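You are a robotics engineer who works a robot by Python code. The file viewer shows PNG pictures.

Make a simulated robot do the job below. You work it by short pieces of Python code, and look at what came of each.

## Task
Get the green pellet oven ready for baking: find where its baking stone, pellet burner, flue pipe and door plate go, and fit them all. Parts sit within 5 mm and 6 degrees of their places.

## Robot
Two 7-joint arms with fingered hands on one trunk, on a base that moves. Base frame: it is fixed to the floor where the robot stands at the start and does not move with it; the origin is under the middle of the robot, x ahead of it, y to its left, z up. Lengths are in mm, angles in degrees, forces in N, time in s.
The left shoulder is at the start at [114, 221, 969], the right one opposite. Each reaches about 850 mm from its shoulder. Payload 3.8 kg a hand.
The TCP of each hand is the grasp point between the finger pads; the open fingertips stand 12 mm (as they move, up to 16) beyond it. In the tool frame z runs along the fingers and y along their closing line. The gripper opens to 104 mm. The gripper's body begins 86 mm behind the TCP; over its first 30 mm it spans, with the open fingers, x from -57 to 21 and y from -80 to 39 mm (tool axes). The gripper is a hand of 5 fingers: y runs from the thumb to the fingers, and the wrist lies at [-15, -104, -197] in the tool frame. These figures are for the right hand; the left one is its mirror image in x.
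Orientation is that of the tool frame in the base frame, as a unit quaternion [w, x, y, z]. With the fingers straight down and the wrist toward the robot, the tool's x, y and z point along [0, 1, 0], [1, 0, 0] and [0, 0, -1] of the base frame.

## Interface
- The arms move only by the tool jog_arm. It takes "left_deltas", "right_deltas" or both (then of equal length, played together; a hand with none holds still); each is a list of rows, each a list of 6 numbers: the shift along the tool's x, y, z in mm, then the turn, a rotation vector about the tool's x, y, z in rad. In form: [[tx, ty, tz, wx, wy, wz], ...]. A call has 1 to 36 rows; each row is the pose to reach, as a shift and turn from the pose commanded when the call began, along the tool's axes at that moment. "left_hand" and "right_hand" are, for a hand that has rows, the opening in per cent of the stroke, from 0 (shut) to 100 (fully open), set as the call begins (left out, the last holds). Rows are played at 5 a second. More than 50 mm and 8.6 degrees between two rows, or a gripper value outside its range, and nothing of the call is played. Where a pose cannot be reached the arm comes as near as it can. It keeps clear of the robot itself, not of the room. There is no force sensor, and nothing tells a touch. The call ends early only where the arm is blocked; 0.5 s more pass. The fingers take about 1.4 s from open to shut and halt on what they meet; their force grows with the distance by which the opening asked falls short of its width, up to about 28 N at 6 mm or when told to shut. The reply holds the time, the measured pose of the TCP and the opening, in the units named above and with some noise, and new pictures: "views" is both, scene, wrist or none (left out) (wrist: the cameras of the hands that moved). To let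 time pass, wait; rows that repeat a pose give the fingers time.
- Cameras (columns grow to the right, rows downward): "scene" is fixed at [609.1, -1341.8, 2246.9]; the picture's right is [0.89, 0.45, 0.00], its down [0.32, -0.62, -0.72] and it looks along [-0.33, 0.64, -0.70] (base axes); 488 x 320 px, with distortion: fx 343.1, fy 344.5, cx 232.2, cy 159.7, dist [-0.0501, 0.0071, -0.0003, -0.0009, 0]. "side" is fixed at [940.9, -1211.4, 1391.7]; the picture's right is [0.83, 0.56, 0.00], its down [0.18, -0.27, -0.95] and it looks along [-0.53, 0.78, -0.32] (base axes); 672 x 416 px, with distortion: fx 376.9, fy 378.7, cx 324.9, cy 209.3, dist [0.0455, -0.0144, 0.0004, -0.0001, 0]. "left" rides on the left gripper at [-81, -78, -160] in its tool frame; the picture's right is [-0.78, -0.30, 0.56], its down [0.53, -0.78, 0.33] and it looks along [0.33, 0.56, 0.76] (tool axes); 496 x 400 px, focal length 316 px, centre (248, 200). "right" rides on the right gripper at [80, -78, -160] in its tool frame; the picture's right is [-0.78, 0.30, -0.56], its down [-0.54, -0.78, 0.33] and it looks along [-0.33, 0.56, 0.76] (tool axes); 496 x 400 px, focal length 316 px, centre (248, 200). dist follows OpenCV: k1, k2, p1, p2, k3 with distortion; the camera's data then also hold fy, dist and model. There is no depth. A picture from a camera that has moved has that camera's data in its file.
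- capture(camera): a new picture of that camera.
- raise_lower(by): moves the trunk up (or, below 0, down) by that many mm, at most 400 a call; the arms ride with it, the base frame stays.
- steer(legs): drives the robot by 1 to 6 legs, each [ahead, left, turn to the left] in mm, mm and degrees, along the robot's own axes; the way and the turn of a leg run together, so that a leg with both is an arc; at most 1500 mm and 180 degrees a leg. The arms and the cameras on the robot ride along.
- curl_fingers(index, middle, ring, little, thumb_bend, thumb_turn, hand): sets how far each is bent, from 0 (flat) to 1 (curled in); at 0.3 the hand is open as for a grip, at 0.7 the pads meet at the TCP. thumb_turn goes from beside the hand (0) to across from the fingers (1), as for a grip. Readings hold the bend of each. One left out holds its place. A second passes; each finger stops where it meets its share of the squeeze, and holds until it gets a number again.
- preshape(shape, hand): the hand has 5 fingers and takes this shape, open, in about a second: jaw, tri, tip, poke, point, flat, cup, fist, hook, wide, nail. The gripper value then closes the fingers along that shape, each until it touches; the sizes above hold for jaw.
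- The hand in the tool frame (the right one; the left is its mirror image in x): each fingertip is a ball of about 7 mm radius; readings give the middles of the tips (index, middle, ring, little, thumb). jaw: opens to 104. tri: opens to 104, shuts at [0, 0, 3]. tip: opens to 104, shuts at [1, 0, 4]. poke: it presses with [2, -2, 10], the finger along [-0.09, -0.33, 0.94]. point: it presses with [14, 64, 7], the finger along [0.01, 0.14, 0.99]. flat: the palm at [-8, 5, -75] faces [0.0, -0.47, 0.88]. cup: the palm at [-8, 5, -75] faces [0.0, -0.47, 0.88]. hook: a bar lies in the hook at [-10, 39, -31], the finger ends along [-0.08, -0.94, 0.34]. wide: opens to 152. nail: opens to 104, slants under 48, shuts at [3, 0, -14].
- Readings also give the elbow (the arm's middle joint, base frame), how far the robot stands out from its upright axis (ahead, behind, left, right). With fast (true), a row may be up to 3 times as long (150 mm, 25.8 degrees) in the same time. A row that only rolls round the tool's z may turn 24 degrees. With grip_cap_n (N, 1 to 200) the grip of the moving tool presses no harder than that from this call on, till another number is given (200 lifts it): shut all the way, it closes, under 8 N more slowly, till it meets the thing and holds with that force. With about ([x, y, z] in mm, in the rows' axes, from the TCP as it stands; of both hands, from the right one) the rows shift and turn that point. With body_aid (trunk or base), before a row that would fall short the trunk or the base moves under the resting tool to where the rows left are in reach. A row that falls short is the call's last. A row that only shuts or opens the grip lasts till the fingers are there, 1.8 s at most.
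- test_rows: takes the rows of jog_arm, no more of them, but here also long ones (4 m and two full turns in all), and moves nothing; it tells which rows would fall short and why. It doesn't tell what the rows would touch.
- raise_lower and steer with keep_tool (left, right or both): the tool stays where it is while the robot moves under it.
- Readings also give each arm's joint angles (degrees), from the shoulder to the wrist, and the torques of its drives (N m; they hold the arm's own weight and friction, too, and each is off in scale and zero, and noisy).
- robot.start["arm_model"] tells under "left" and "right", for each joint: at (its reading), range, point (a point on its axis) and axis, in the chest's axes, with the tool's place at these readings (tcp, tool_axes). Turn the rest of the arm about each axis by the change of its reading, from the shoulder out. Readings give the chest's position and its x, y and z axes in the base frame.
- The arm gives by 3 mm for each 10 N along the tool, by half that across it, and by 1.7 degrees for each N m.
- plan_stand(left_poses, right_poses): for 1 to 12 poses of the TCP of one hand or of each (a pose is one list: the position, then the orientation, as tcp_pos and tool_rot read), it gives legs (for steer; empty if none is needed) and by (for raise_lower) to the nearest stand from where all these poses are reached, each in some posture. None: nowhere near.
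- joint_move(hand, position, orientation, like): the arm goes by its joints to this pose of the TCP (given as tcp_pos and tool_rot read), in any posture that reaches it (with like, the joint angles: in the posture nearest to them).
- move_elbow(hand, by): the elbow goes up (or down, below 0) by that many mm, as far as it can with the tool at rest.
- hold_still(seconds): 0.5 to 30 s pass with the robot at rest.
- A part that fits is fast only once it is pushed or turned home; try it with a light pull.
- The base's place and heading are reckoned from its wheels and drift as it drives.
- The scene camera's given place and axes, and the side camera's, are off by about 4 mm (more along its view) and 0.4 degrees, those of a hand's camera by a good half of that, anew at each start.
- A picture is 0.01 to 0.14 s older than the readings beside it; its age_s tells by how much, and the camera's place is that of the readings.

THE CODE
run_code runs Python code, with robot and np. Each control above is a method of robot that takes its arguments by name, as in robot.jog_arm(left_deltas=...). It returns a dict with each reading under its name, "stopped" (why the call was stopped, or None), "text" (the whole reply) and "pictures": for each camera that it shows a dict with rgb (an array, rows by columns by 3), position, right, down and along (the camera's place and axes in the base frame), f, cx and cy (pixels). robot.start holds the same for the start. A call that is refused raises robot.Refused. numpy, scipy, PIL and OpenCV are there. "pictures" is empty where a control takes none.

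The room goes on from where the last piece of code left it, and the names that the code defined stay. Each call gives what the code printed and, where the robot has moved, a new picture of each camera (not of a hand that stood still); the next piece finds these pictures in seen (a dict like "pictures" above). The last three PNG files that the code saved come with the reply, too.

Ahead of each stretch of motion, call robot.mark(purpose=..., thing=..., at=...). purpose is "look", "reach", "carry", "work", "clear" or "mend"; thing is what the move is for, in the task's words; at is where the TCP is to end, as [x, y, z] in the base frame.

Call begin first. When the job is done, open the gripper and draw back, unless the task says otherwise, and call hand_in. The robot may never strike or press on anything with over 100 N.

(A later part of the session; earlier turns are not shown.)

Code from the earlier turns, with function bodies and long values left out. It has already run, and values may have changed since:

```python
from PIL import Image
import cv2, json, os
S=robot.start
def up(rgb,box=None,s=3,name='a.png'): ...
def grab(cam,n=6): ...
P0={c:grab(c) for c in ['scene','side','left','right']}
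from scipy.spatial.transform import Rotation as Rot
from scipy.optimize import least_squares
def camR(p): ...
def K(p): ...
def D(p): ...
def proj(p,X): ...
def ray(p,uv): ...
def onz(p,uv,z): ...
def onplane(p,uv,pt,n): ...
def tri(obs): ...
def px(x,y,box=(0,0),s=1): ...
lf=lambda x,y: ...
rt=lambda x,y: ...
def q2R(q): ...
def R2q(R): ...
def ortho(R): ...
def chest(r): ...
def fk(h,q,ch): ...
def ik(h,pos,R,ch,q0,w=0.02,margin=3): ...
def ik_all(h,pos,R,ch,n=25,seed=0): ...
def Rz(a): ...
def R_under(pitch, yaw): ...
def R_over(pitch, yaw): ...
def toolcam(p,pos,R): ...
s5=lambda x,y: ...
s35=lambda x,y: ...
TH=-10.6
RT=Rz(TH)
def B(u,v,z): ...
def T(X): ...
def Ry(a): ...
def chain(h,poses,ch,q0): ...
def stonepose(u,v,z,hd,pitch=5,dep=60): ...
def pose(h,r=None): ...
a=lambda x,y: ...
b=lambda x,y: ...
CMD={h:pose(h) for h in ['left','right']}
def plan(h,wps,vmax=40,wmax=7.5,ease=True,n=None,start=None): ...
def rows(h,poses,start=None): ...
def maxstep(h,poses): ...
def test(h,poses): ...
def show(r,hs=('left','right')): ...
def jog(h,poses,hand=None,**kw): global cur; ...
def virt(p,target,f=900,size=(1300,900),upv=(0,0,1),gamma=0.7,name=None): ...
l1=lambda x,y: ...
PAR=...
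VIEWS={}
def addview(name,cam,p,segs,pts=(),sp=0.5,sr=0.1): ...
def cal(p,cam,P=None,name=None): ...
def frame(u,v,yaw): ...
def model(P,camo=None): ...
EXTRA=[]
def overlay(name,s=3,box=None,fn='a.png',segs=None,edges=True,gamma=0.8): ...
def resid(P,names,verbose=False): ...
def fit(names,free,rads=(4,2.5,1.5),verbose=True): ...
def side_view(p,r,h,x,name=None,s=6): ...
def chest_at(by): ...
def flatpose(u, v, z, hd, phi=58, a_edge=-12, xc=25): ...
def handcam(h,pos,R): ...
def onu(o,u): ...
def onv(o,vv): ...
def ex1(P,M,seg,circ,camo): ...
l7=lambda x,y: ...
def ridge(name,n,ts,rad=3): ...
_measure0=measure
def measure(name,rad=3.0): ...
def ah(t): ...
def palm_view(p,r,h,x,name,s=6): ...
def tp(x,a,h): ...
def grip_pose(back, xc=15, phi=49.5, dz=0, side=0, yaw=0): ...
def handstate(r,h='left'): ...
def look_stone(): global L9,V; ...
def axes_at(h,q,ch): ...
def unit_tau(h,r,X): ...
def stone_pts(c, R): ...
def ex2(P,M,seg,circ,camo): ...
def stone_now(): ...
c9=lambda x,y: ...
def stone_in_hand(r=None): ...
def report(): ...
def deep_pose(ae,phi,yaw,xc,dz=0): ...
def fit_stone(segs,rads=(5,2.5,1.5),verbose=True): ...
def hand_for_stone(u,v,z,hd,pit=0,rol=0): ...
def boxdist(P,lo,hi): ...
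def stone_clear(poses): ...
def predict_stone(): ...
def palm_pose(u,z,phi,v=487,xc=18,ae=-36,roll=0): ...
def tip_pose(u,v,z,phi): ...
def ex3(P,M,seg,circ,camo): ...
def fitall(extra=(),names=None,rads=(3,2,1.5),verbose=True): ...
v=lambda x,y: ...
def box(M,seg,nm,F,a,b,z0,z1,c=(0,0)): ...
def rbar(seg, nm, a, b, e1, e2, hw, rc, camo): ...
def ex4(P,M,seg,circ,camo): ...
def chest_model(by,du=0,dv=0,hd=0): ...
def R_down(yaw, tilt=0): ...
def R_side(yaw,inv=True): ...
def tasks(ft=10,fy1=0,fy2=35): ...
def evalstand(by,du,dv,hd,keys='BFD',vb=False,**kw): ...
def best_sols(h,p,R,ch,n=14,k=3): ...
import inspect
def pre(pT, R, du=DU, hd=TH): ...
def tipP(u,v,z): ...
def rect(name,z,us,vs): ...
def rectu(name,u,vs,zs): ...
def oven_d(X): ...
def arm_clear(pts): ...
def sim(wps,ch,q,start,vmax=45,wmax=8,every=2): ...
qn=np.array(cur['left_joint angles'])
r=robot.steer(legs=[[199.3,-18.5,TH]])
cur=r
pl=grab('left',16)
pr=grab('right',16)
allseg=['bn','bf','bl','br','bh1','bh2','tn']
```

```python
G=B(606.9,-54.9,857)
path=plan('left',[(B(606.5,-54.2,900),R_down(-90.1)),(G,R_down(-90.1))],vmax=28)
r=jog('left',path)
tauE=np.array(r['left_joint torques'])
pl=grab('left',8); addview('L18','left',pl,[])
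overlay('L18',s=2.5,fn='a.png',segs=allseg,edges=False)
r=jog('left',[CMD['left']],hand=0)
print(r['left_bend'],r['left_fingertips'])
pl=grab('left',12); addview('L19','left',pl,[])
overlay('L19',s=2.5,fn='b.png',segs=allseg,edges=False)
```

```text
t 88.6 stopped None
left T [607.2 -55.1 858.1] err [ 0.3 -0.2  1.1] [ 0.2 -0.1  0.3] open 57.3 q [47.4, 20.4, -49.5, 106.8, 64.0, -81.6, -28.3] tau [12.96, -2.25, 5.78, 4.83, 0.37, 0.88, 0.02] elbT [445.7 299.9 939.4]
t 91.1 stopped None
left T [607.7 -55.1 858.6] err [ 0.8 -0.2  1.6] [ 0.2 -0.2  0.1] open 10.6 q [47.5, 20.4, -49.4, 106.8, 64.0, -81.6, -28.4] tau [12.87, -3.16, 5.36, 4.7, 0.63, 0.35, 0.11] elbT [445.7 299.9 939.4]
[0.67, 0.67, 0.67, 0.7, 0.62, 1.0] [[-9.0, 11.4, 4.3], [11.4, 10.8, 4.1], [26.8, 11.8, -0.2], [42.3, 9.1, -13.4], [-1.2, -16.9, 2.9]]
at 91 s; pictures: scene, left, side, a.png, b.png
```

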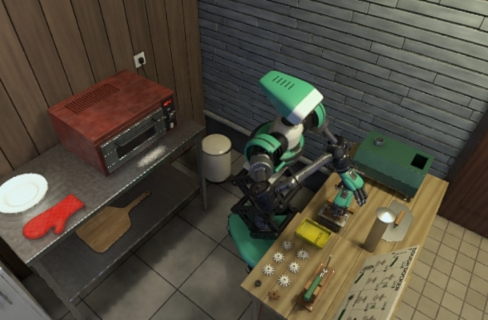

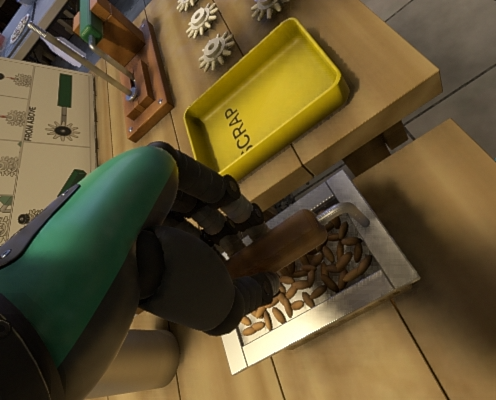

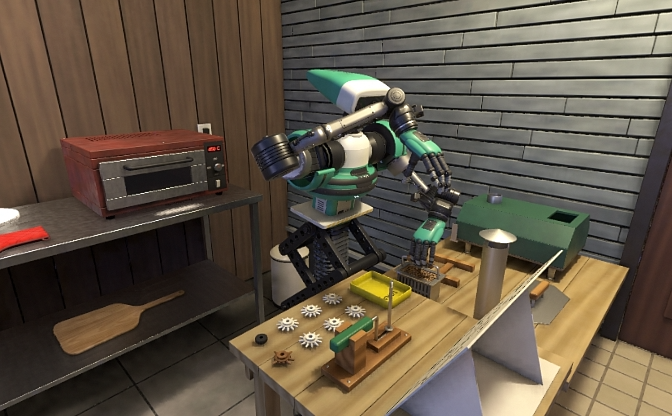

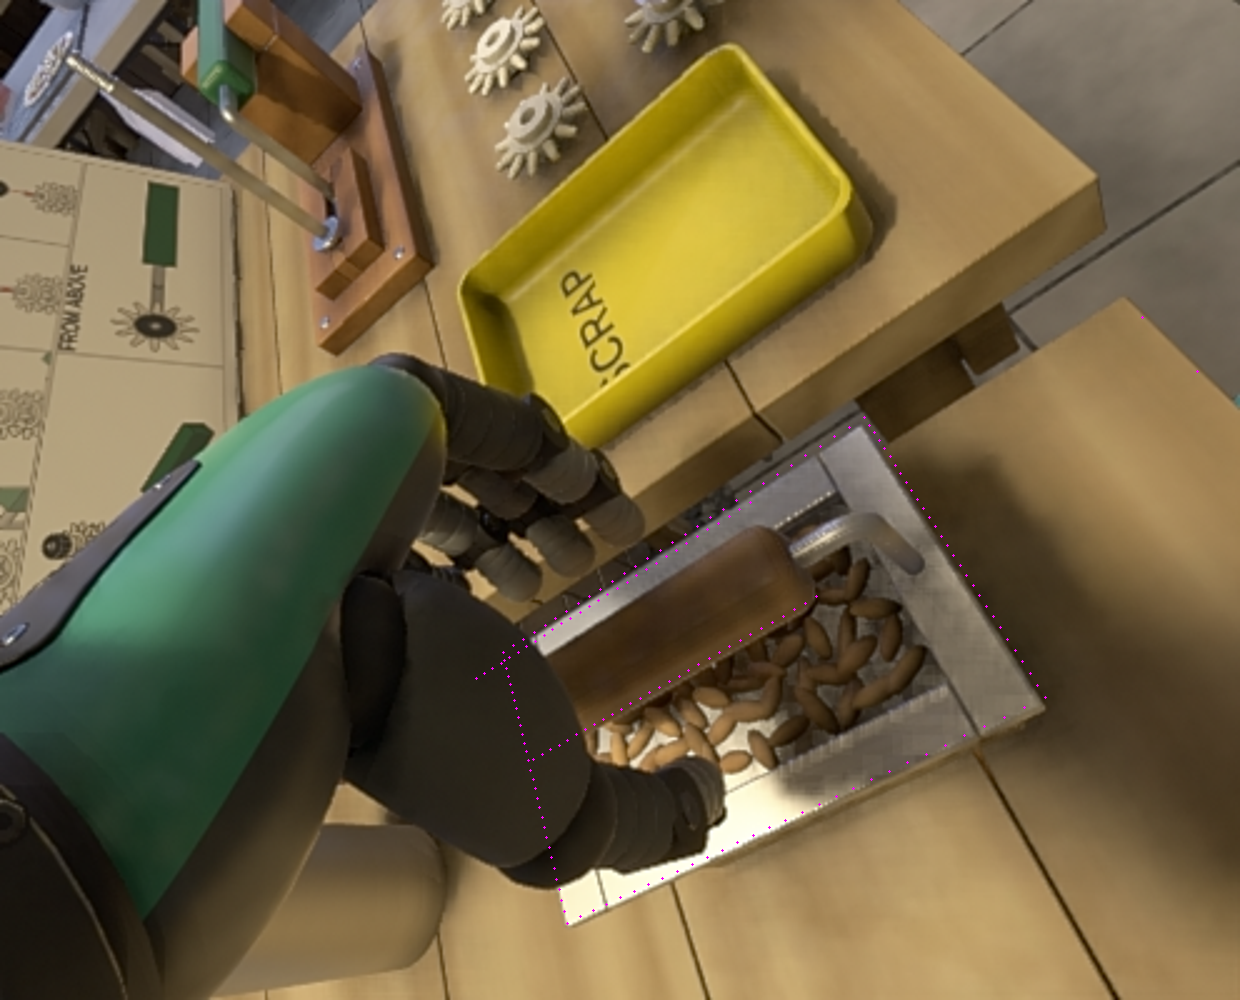

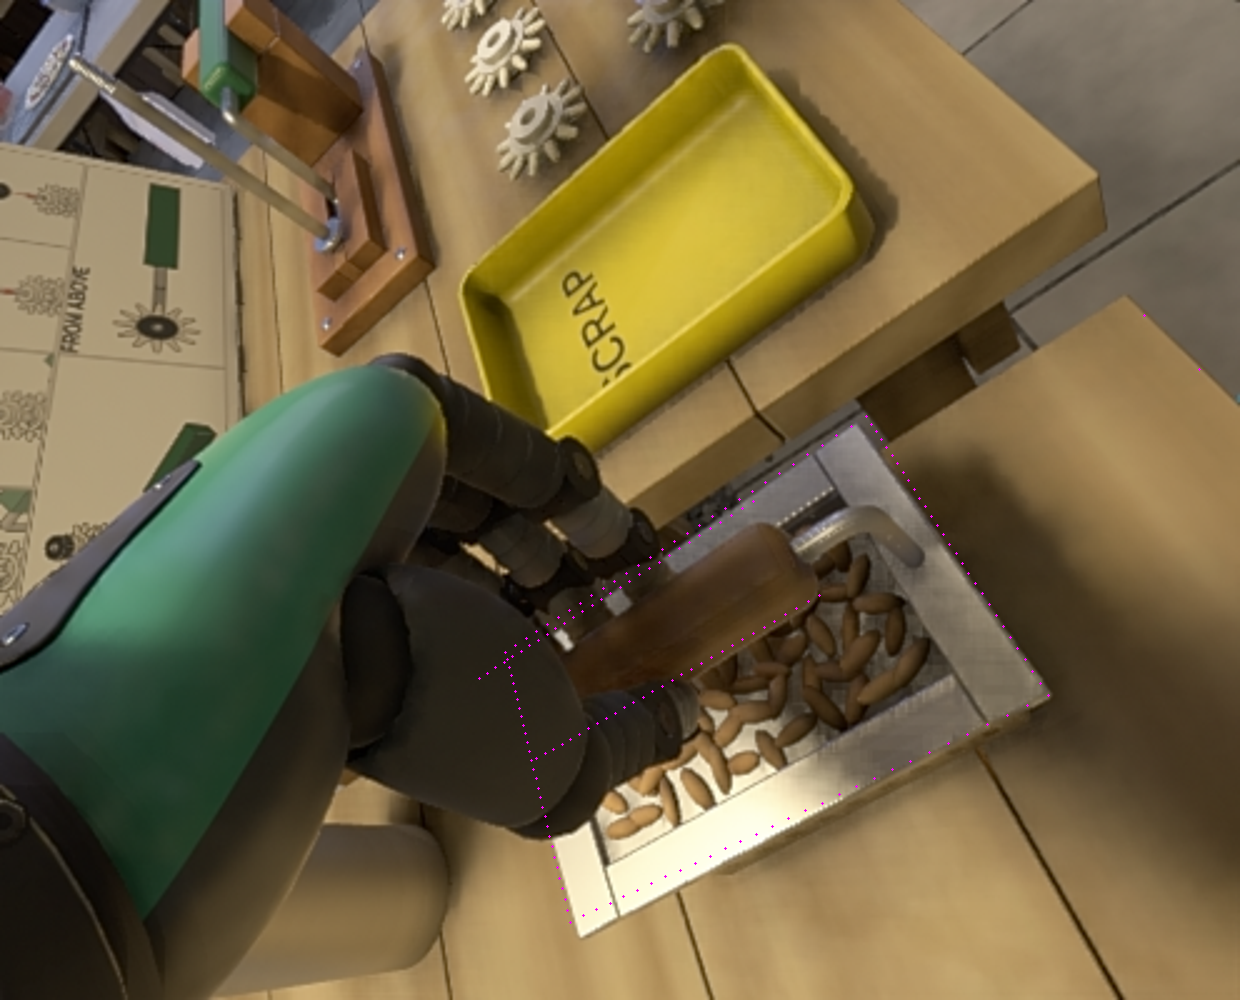

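```python
def ex5(P,M,seg,circ,camo):
    if 'Bu' not in P: return
    c=B(P['Bu'],P['Bv'],P['Bz']); R=RT@Rot.from_euler('ZYX',[P['By'],P['Bp'],P['Br']],degrees=True).as_matrix()
    F=lambda a,b,z: c+R@np.array([a,b,z],float)
    box(M,seg,'KF',F,P['bL']/2,P['bW']/2,-P['bft'],0); box(M,seg,'Kb',F,P['bbL']/2,P['bbW']/2,-P['Kd'],-P['bft']); box(M,seg,'Ki',F,P['KiL']/2,P['KiW']/2,-P['bft'],0)
    rbar(seg,'Kh',F(-P['bhl']/2,0,P['Khz']),F(P['bhl']/2,0,P['Khz']),R[:,1],R[:,2],P['bhw'],5.5,camo)
EXTRA[:]=[e for e in EXTRA if e.__name__!='ex5']+[ex5]
PAR.update(Bu=607.35,Bv=-54.9,Bz=819.2,By=-0.1,Bp=0.,Br=0.,Kd=79.3,KiL=111.,KiW=60.,Khz=41.3)
def setB(c,R):
    PAR.update(zip(('Bu','Bv','Bz'),map(float,T(c)))); PAR.update(zip(('By','Bp','Br'),map(float,Rot.from_matrix(RT.T@R).as_euler('ZYX',degrees=True))))
def getB(): return B(PAR['Bu'],PAR['Bv'],PAR['Bz']),RT@Rot.from_euler('ZYX',[PAR['By'],PAR['Bp'],PAR['Br']],degrees=True).as_matrix()
def toolpose(p):  # tool pose that belongs to a left picture
    c=toolcam(P0['left'],*pose('left',S)); Rc=np.stack([c['right'],c['down'],c['along']],1); Rw=np.stack([p['right'],p['down'],p['along']],1)
    R=ortho(Rw@np.linalg.inv(Rc)); return np.array(p['position'])-R@c['position'],R
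BS=[('KFtn',0.05,0.95),('KFtf',0.85,0.97),('KFtl',0.05,0.95),('KFtr',0.03,0.4),('Kh1',0.05,0.3),('Kh2',0.05,0.3)]
VIEWS['L18']['segs']=[('KFtn',0.05,0.95),('KFtf',0.85,0.97),('KFtl',0.05,0.95,1.5),('KFtr',0.03,0.3),('Kh1',0.05,0.6),('Kh2',0.05,0.6)]
fit(['L18'],['Bu','Bv','Bz','By','Bp','Br'],rads=(3,2,1.5))
robot.mark(purpose='carry',thing='pellet burner',at=list(map(float,B(848,484,971))))
path=plan('left',[(B(608,-50,935),R_down(-90))],vmax=22)
r=jog('left',path)
print(r['left_bend'],r['left_fingertips'], np.array(r['left_joint torques'])-tauE)
pl=grab('left',12); addview('L20','left',pl,BS)
c,R=getB(); p0_,R0_=toolpose(VIEWS['L18']['p']); p1_,R1_=toolpose(pl)
setB(p1_+R1_@R0_.T@(c-p0_),R1_@R0_.T@R)
overlay('L20',s=5,box=(200,130,450,400),fn='a.png',edges=False)
sd=grab('side',8); Image.fromarray(np.asarray(sd['rgb']).astype('uint8')).crop((370,170,490,300)).resize((960,1040),Image.BICUBIC).save('b.png')
```

```text
L18  KFtn:-0.1/0.5 KFtf:4.3/0.1 KFtl:-0.0/0.3 KFtr:-0.0/0.1 Kh1:0.2/0.0 Kh2:-0.0/0.1
Bu=609.12(0.1) Bv=-53.32(0.2) Bz=820.82(0.5) By=-0.11(0.2) Bp=0.31(0.7) Br=2.54(0.2)
t 92.7 stopped None
left T [607.7 -49.3 935.2] err [-0.3  0.7  0.2] [ 0.1 -0.1  0.2] open 9.5 q [54.7, 18.8, -45.2, 109.7, 69.4, -89.7, -22.4] tau [15.82, -4.29, 7.45, 4.47, 0.65, 1.46, 0.03] elbT [473.7 295.5 969.8]
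[0.67, 0.67, 0.67, 0.71, 0.61, 1.0] [[-12.6, 10.3, 3.3], [11.4, 10.8, 4.1], [27.4, 11.4, 1.0], [42.1, 7.3, -13.3], [-2.2, -17.8, 3.4]] [ 2.9 -2.   1.7 -0.4  0.3  0.6  0. ]
at 93 s; pictures: scene, left, side, a.png, b.png
```

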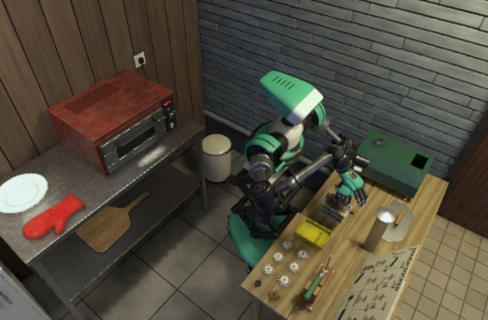

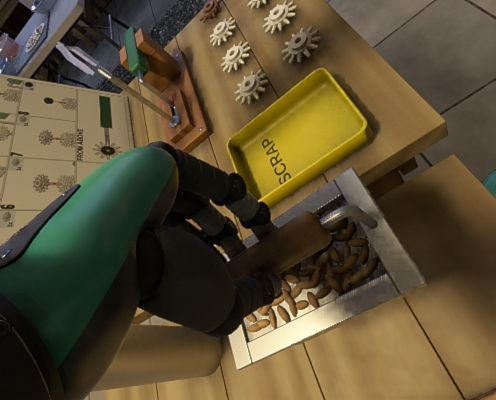

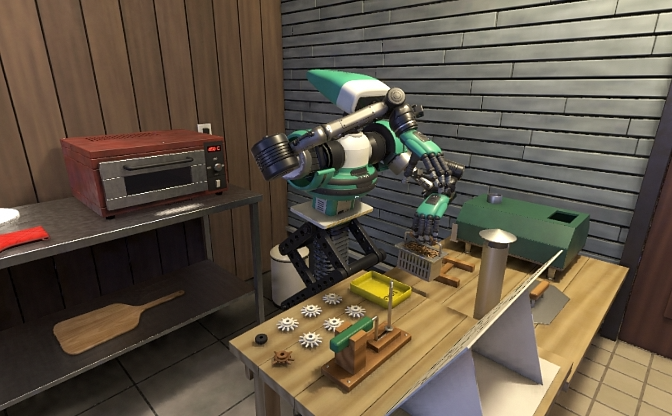

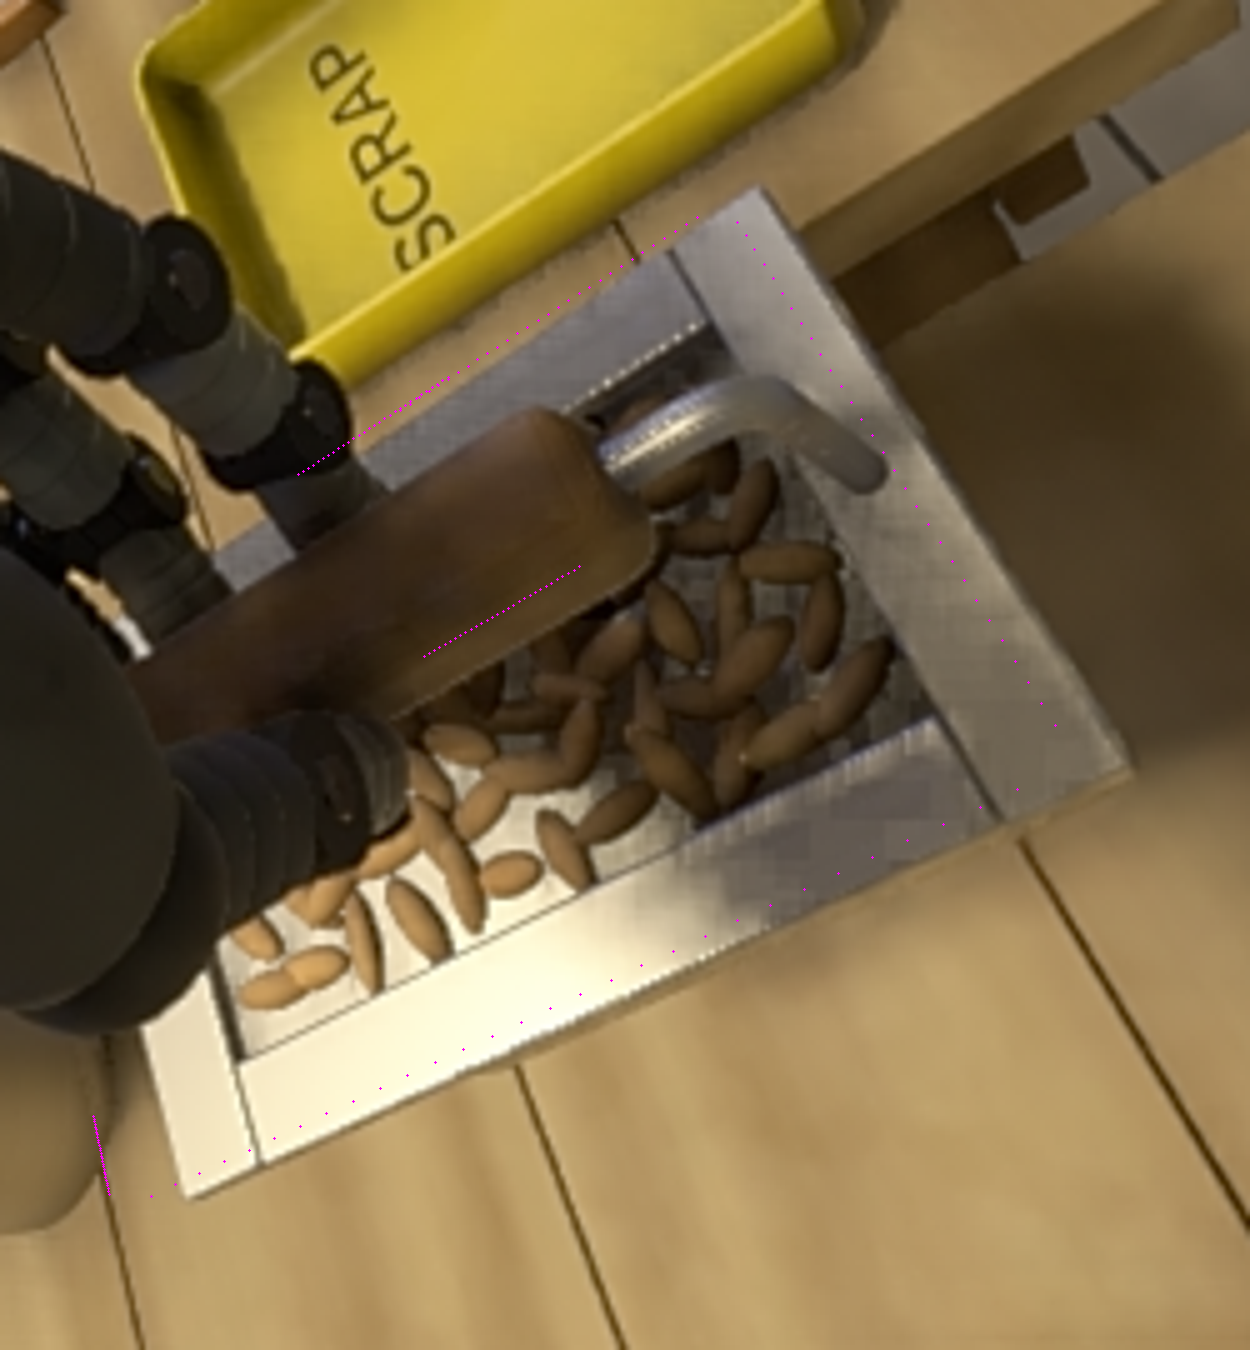

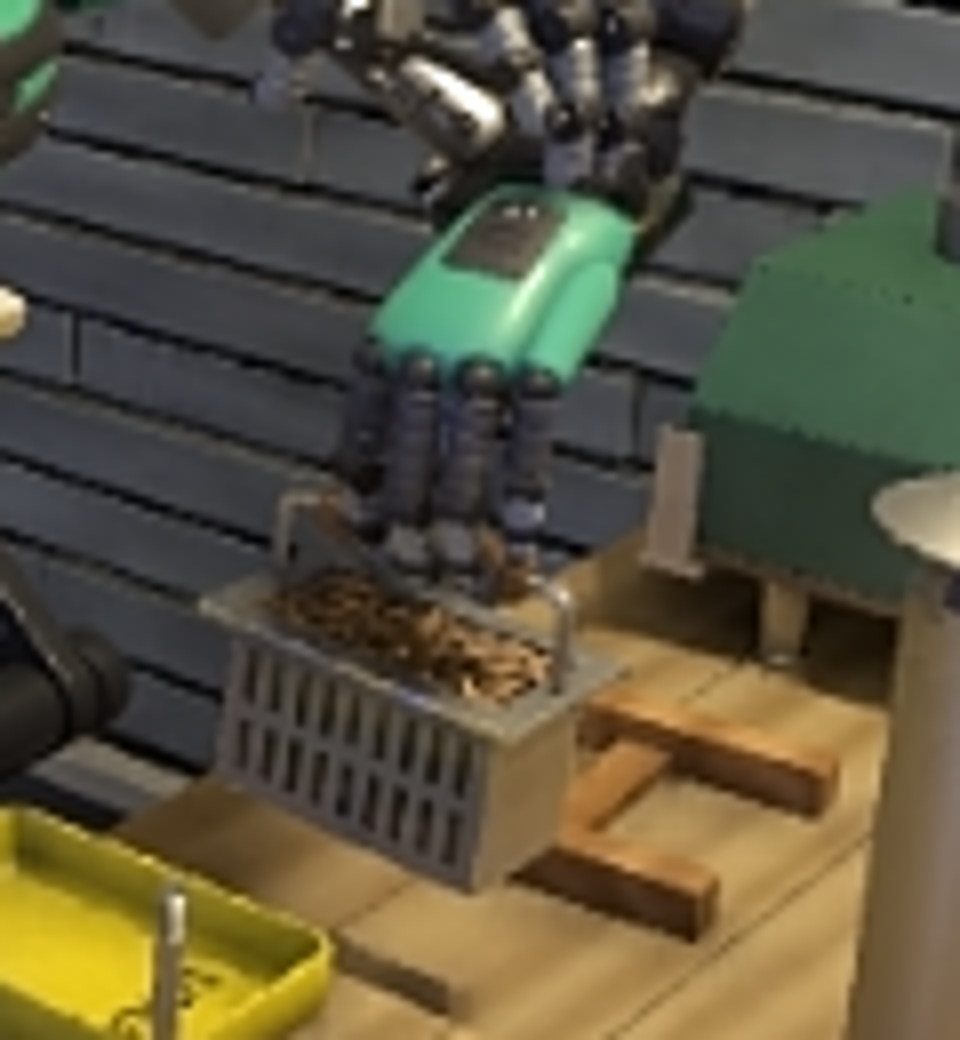

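```python
p17=cal(VIEWS['L17']['p'],'left',name='L17')
pts17=dict(nr=(803,108),nl=(1132,617),fl=(278,1000),fr=(108,505),nlo=(1025,660),nli=(975,578),nro=(722,158),nri=(765,228),flo=(353,968),fli=(328,875),fro=(177,470),fri=(208,548))
LOC={}
for k,xy in pts17.items():
    LOC[k]=T(onz(p17,px(*xy,(240,190),6),819.2))-np.array([607.35,-54.87,819.2]); print(k,LOC[k].round(1))
```

```text
nr [-69.6 -42.7   0. ]
nl [-69.4  42.6   0. ]
fl [69.4 42.3  0. ]
fr [ 69.6 -43.8   0. ]
nlo [-54.8  42.    0. ]
nli [-54.8  30.    0. ]
nro [-55.1 -42.3   0. ]
nri [-55.2 -28.7   0. ]
flo [55.3 42.5  0. ]
fli [53.8 28.9  0. ]
fro [ 54.1 -42.9   0. ]
fri [ 53.7 -27.5   0. ]
at 93 s; pictures: none, as the robot has not moved
```

```python
def ex5(P,M,seg,circ,camo):
    if 'Bu' not in P: return
    c=B(P['Bu'],P['Bv'],P['Bz']); R=RT@Rot.from_euler('ZYX',[P['By'],P['Bp'],P['Br']],degrees=True).as_matrix()
    F=lambda a,b,z: c+R@np.array([a,b,z],float)
    box(M,seg,'KF',F,P['bL']/2,P['bW']/2,-P['bft'],0); box(M,seg,'Kb',F,P['bbL']/2,P['bbW']/2,-P['Kd'],-P['bft']); box(M,seg,'Ki',F,P['KiL']/2,P['KiW']/2,-P['bft'],0)
    for s,nm in((-1,'n'),(1,'f')): seg('Ks'+nm,F(s*P['KiL']/2,-P['bW']/2,0),F(s*P['KiL']/2,P['bW']/2,0))
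    rbar(seg,'Kh',F(-P['bhl']/2,0,P['Khz']),F(P['bhl']/2,0,P['Khz']),R[:,1],R[:,2],P['bhw'],5.5,camo)
EXTRA[:]=[e for e in EXTRA if e.__name__!='ex5']+[ex5]
PAR.update(KiL=110.,KiW=57.)
def pnp(name,obs,box_,s):
    p=cal(VIEWS[name]['p'],VIEWS[name]['cam'],name=name); keys=['Bu','Bv','Bz','By','Bp','Br']
    a,b,ai,bi=PAR['bL']/2,PAR['bW']/2,55,29
    L=dict(nr=(-a,-b),nl=(-a,b),fl=(a,b),fr=(a,-b),nlo=(-ai,b),nli=(-ai,bi),nro=(-ai,-b),nri=(-ai,-bi),flo=(ai,b),fli=(ai,bi),fro=(ai,-b),fri=(ai,-bi))
    def f(x):
        PAR.update(zip(keys,map(float,x))); c,R=getB()
        return np.concatenate([proj(p,c+R@np.array([*L[k],0]))[0]-px(*xy,box_,s) for k,xy in obs.items()])
    s_=least_squares(f,[PAR[k] for k in keys]); f(s_.x); print(s_.x.round(2),s_.fun.round(1))
pnp('L20',dict(nr=(757,185),nl=(1133,765),fl=(188,1198),nlo=(1000,815),nli=(935,718),nro=(672,252),nri=(712,320),flo=(258,1160),fli=(240,1060)),(200,130),5)
VIEWS['L20']['segs']=[('KFtn',0.05,0.4),('KFtn',0.7,0.95),('KFtf',0.8,0.97),('KFtl',0.45,0.95,1.5),('KFtr',0.03,0.35),('Kitl',0.05,0.3),('Kh1',0.05,0.2),('Kh2',0.05,0.3)]
overlay('L20',s=5,box=(200,130,450,400),fn='a.png',edges=False,segs=['KFtn','KFtf','KFtl','KFtr','Ksn','Ksf','Kitl','Kitr','Kh1','Kh2','KFbl','Kbbl','Kbbn'])
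c,R=getB(); p1_,R1_=toolpose(VIEWS['L20']['p']); print('in tool',R1_.T@(c-p1_), 'handle',R1_.T@(c+R[:,2]*41.3-p1_))
```

```text
[605.5 -47.9 894.7  -0.8   3.8  -0.1] [ 0.7  0.3 -0.8 -0.3 -0.3 -0.2  0.2  1.5  0.3 -1.5 -0.5 -0.8  0.1  0.6  1.2  0.3 -0.8  0. ]
in tool [-5.1 -0.7 41.7] handle [-2.2 -0.9  0.5]
at 93 s; pictures: a.png
```

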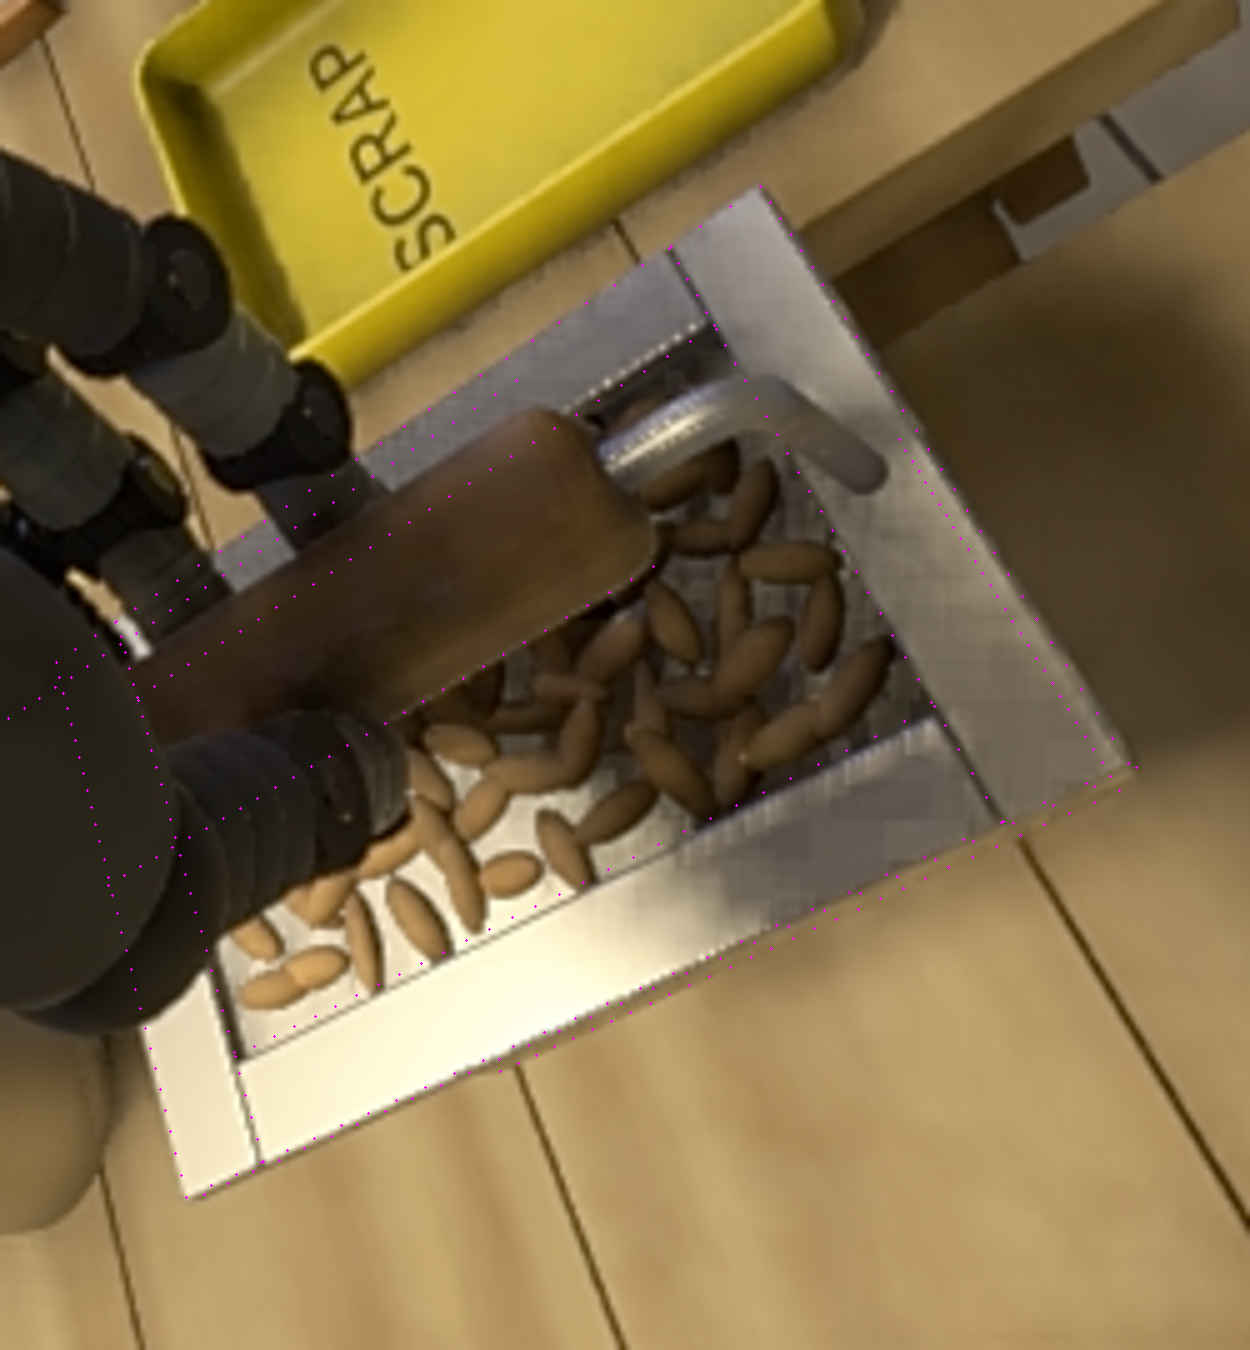

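```python
addview('S20','side',sd,[('Kbvnr',0.05,0.7),('Kbvfr',0.05,0.7),('Kbvfl',0.4,0.8),('Kbbr',0.1,0.9),('Kbbf',0.1,0.9)])
overlay('S20',s=10,box=(385,225,465,295),fn='a.png',edges=False,segs=['Kbvnr','Kbvfr','Kbvfl','Kbbr','Kbbf','KFtr','KFtf','KFtn','KFtl'])
```

```text
at 93 s; pictures: a.png
```

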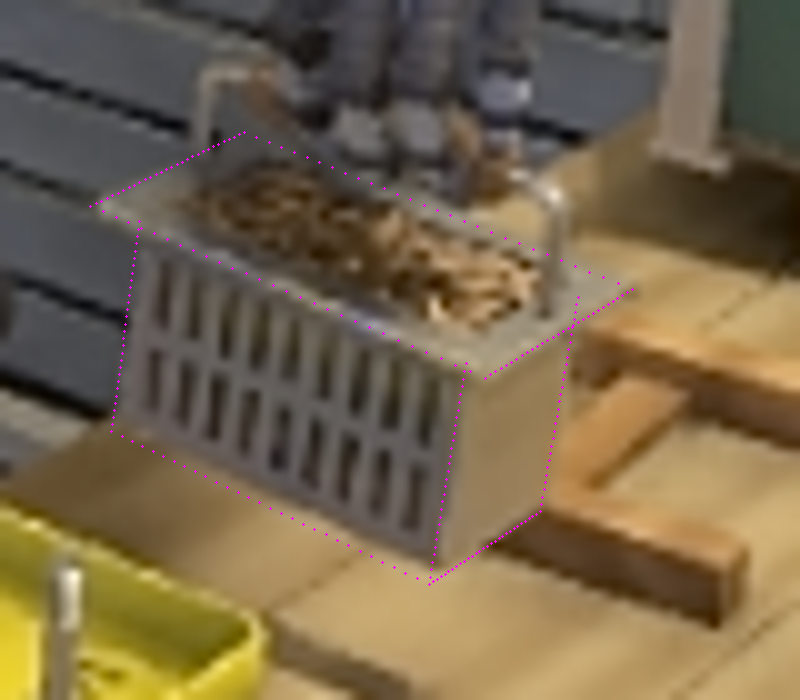

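```python
PAR['Bp']=3.2; PAR['Kd']=78.
c,R=getB(); pc_,Rc_=CMD['left']
INH=(Rc_.T@(c-pc_),Rc_.T@R)
def toolfor(cT,Rb,inh=None):
    o,Ro=inh or INH; Rt=Rb@Ro.T; return cT-Rt@o,Rt
def RB(yaw): return RT@Rz(yaw)
wps=[toolfor(B(625,10,965),RB(8)),toolfor(B(735,240,1036),RB(48)),toolfor(B(847,484,1037),RB(89.9))]
path=plan('left',wps,vmax=45,wmax=8)
for (q,e,p),(pt,_) in list(zip(chain('left',path,chest(cur),cur['left_joint angles']),path))[::2]: print(T(pt).round(0),q.round(0),round(e,1),arm_clear(p))
rt_=robot.test_rows(left_deltas=rows('left',path)); print(rt_['text'])
if 'every row' in rt_['text']:
    r=jog('left',path); print(r['left_fingertips'])
    pl=grab('left',16); addview('L21','left',pl,[])
    p1_,R1_=CMD['left']; setB(p1_+R1_@INH[0],R1_@INH[1])
    overlay('L21',s=2.5,fn='a.png',edges=False,segs=['KFtn','KFtf','KFtl','KFtr','Ksn','Ksf','hn','hr','hl','hf','otr','otf','osr','osfr'])
```

```text
[610. -41. 949.] [ 55.  20. -44. 111.  70. -91. -21.] 0.0 (41, 117)
[ 626.    8. 1005.] [ 59.  25. -37. 116.  73. -96. -15.] 0.0 (34, 113)
[ 656.   78. 1041.] [ 61.  32. -29. 115.  74. -99.  -9.] 0.0 (35, 107)
[ 696.  158. 1066.] [  62.   38.  -22.  110.   73. -100.   -8.] 0.0 (53, 114)
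[ 737.  239. 1076.] [ 64.  43. -19. 102.  70. -99.  -8.] 0.0 (72, 127)
[ 774.  318. 1077.] [ 65.  47. -18.  92.  64. -97.  -8.] 0.0 (87, 138)
[ 811.  398. 1077.] [ 71.  48. -20.  78.  57. -93.  -8.] 0.0 (101, 144)
[ 843.  470. 1077.] [ 79.  46. -23.  61.  48. -88.  -9.] 0.0 (118, 155)
every row is in reach
left fingertips at the last pose, as now bent (base frame): [[932.0, 304.0, 1074.0], [937.0, 330.0, 1074.0], [940.0, 344.0, 1078.0], [939.0, 359.0, 1093.0], [906.0, 321.0, 1075.0]]
t 97.3 stopped None
left T [ 851.2  483.5 1076. ] err [ 2.  -0.7 -1.4] [-0.2 -0.3  0.1] open 9.4 q [81.5, 44.4, -23.6, 56.6, 46.1, -86.5, -9.2] tau [21.62, 4.67, 5.59, 6.37, 0.47, 1.53, -0.01] elbT [ 468.2  416.5 1110.8]
[[-5.4, 12.6, 3.8], [12.2, 10.3, 2.3], [27.1, 8.4, -1.1], [42.9, 7.1, -13.5], [1.1, -17.2, 3.1]]
at 97 s; pictures: scene, left, side, a.png
```

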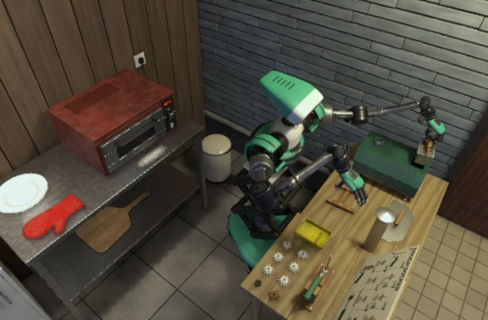

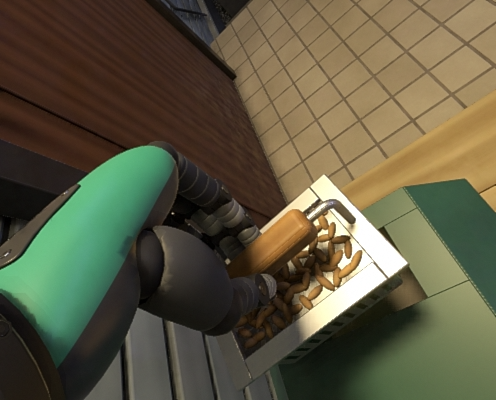

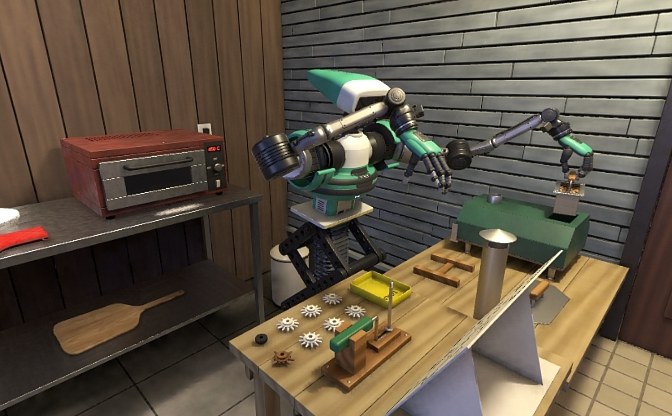

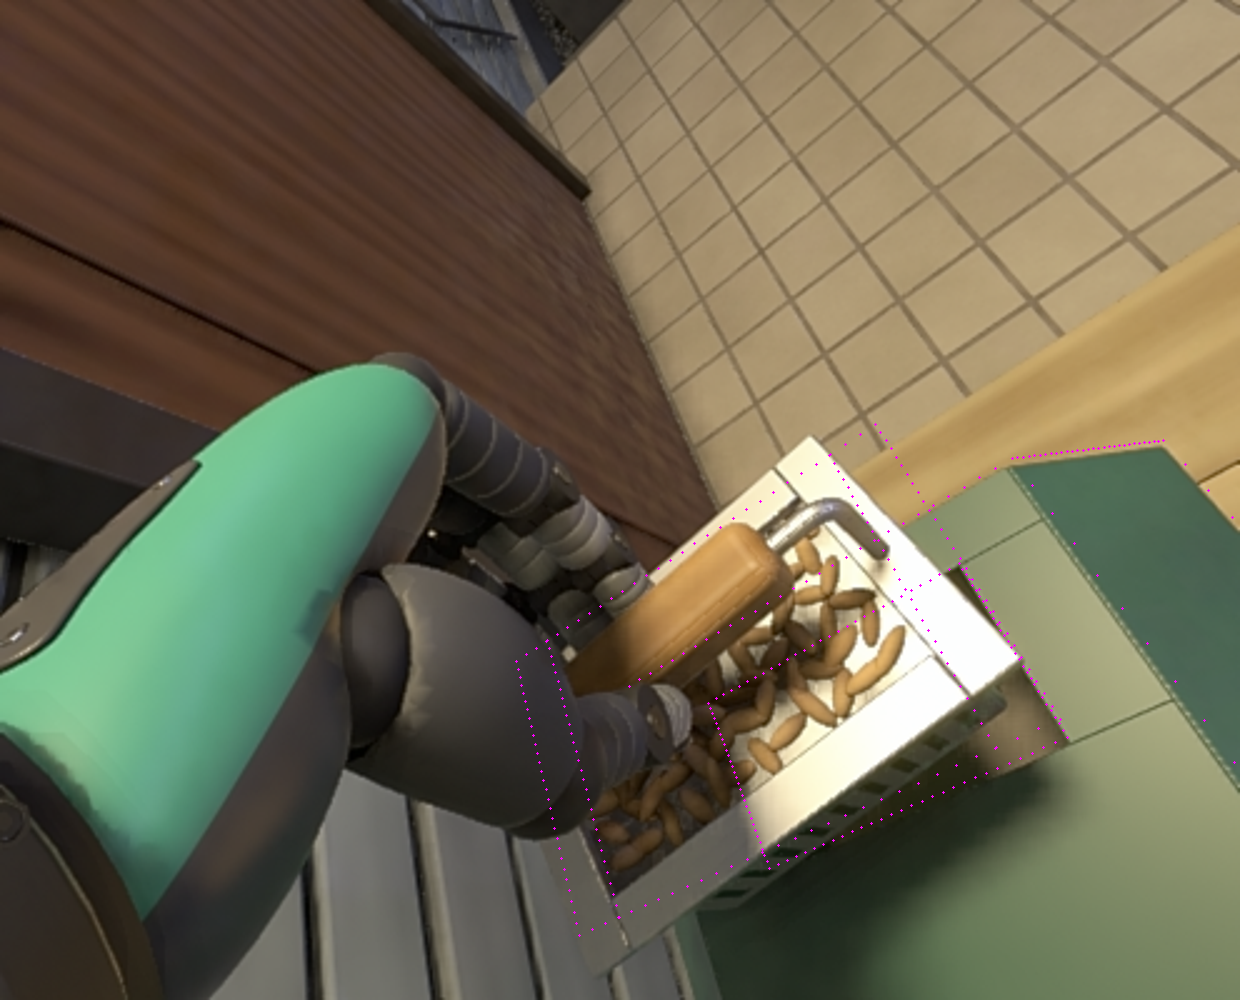

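```python
overlay('L21',s=6,box=(205,160,445,400),fn='a.png',edges=False,segs=['hn'])
sd=grab('side',8); addview('S21','side',sd,[])
overlay('S21',s=12,box=(535,150,615,235),fn='b.png',edges=False,segs=['hn','hr','hl','hf'])
sc=grab('scene',8); addview('C21','scene',sc,[])
overlay('C21',s=12,box=(390,110,460,185),fn='c.png',edges=False,segs=['hn','hr','hl','hf'])
```

```text
at 97 s; pictures: a.png, b.png, c.png
```

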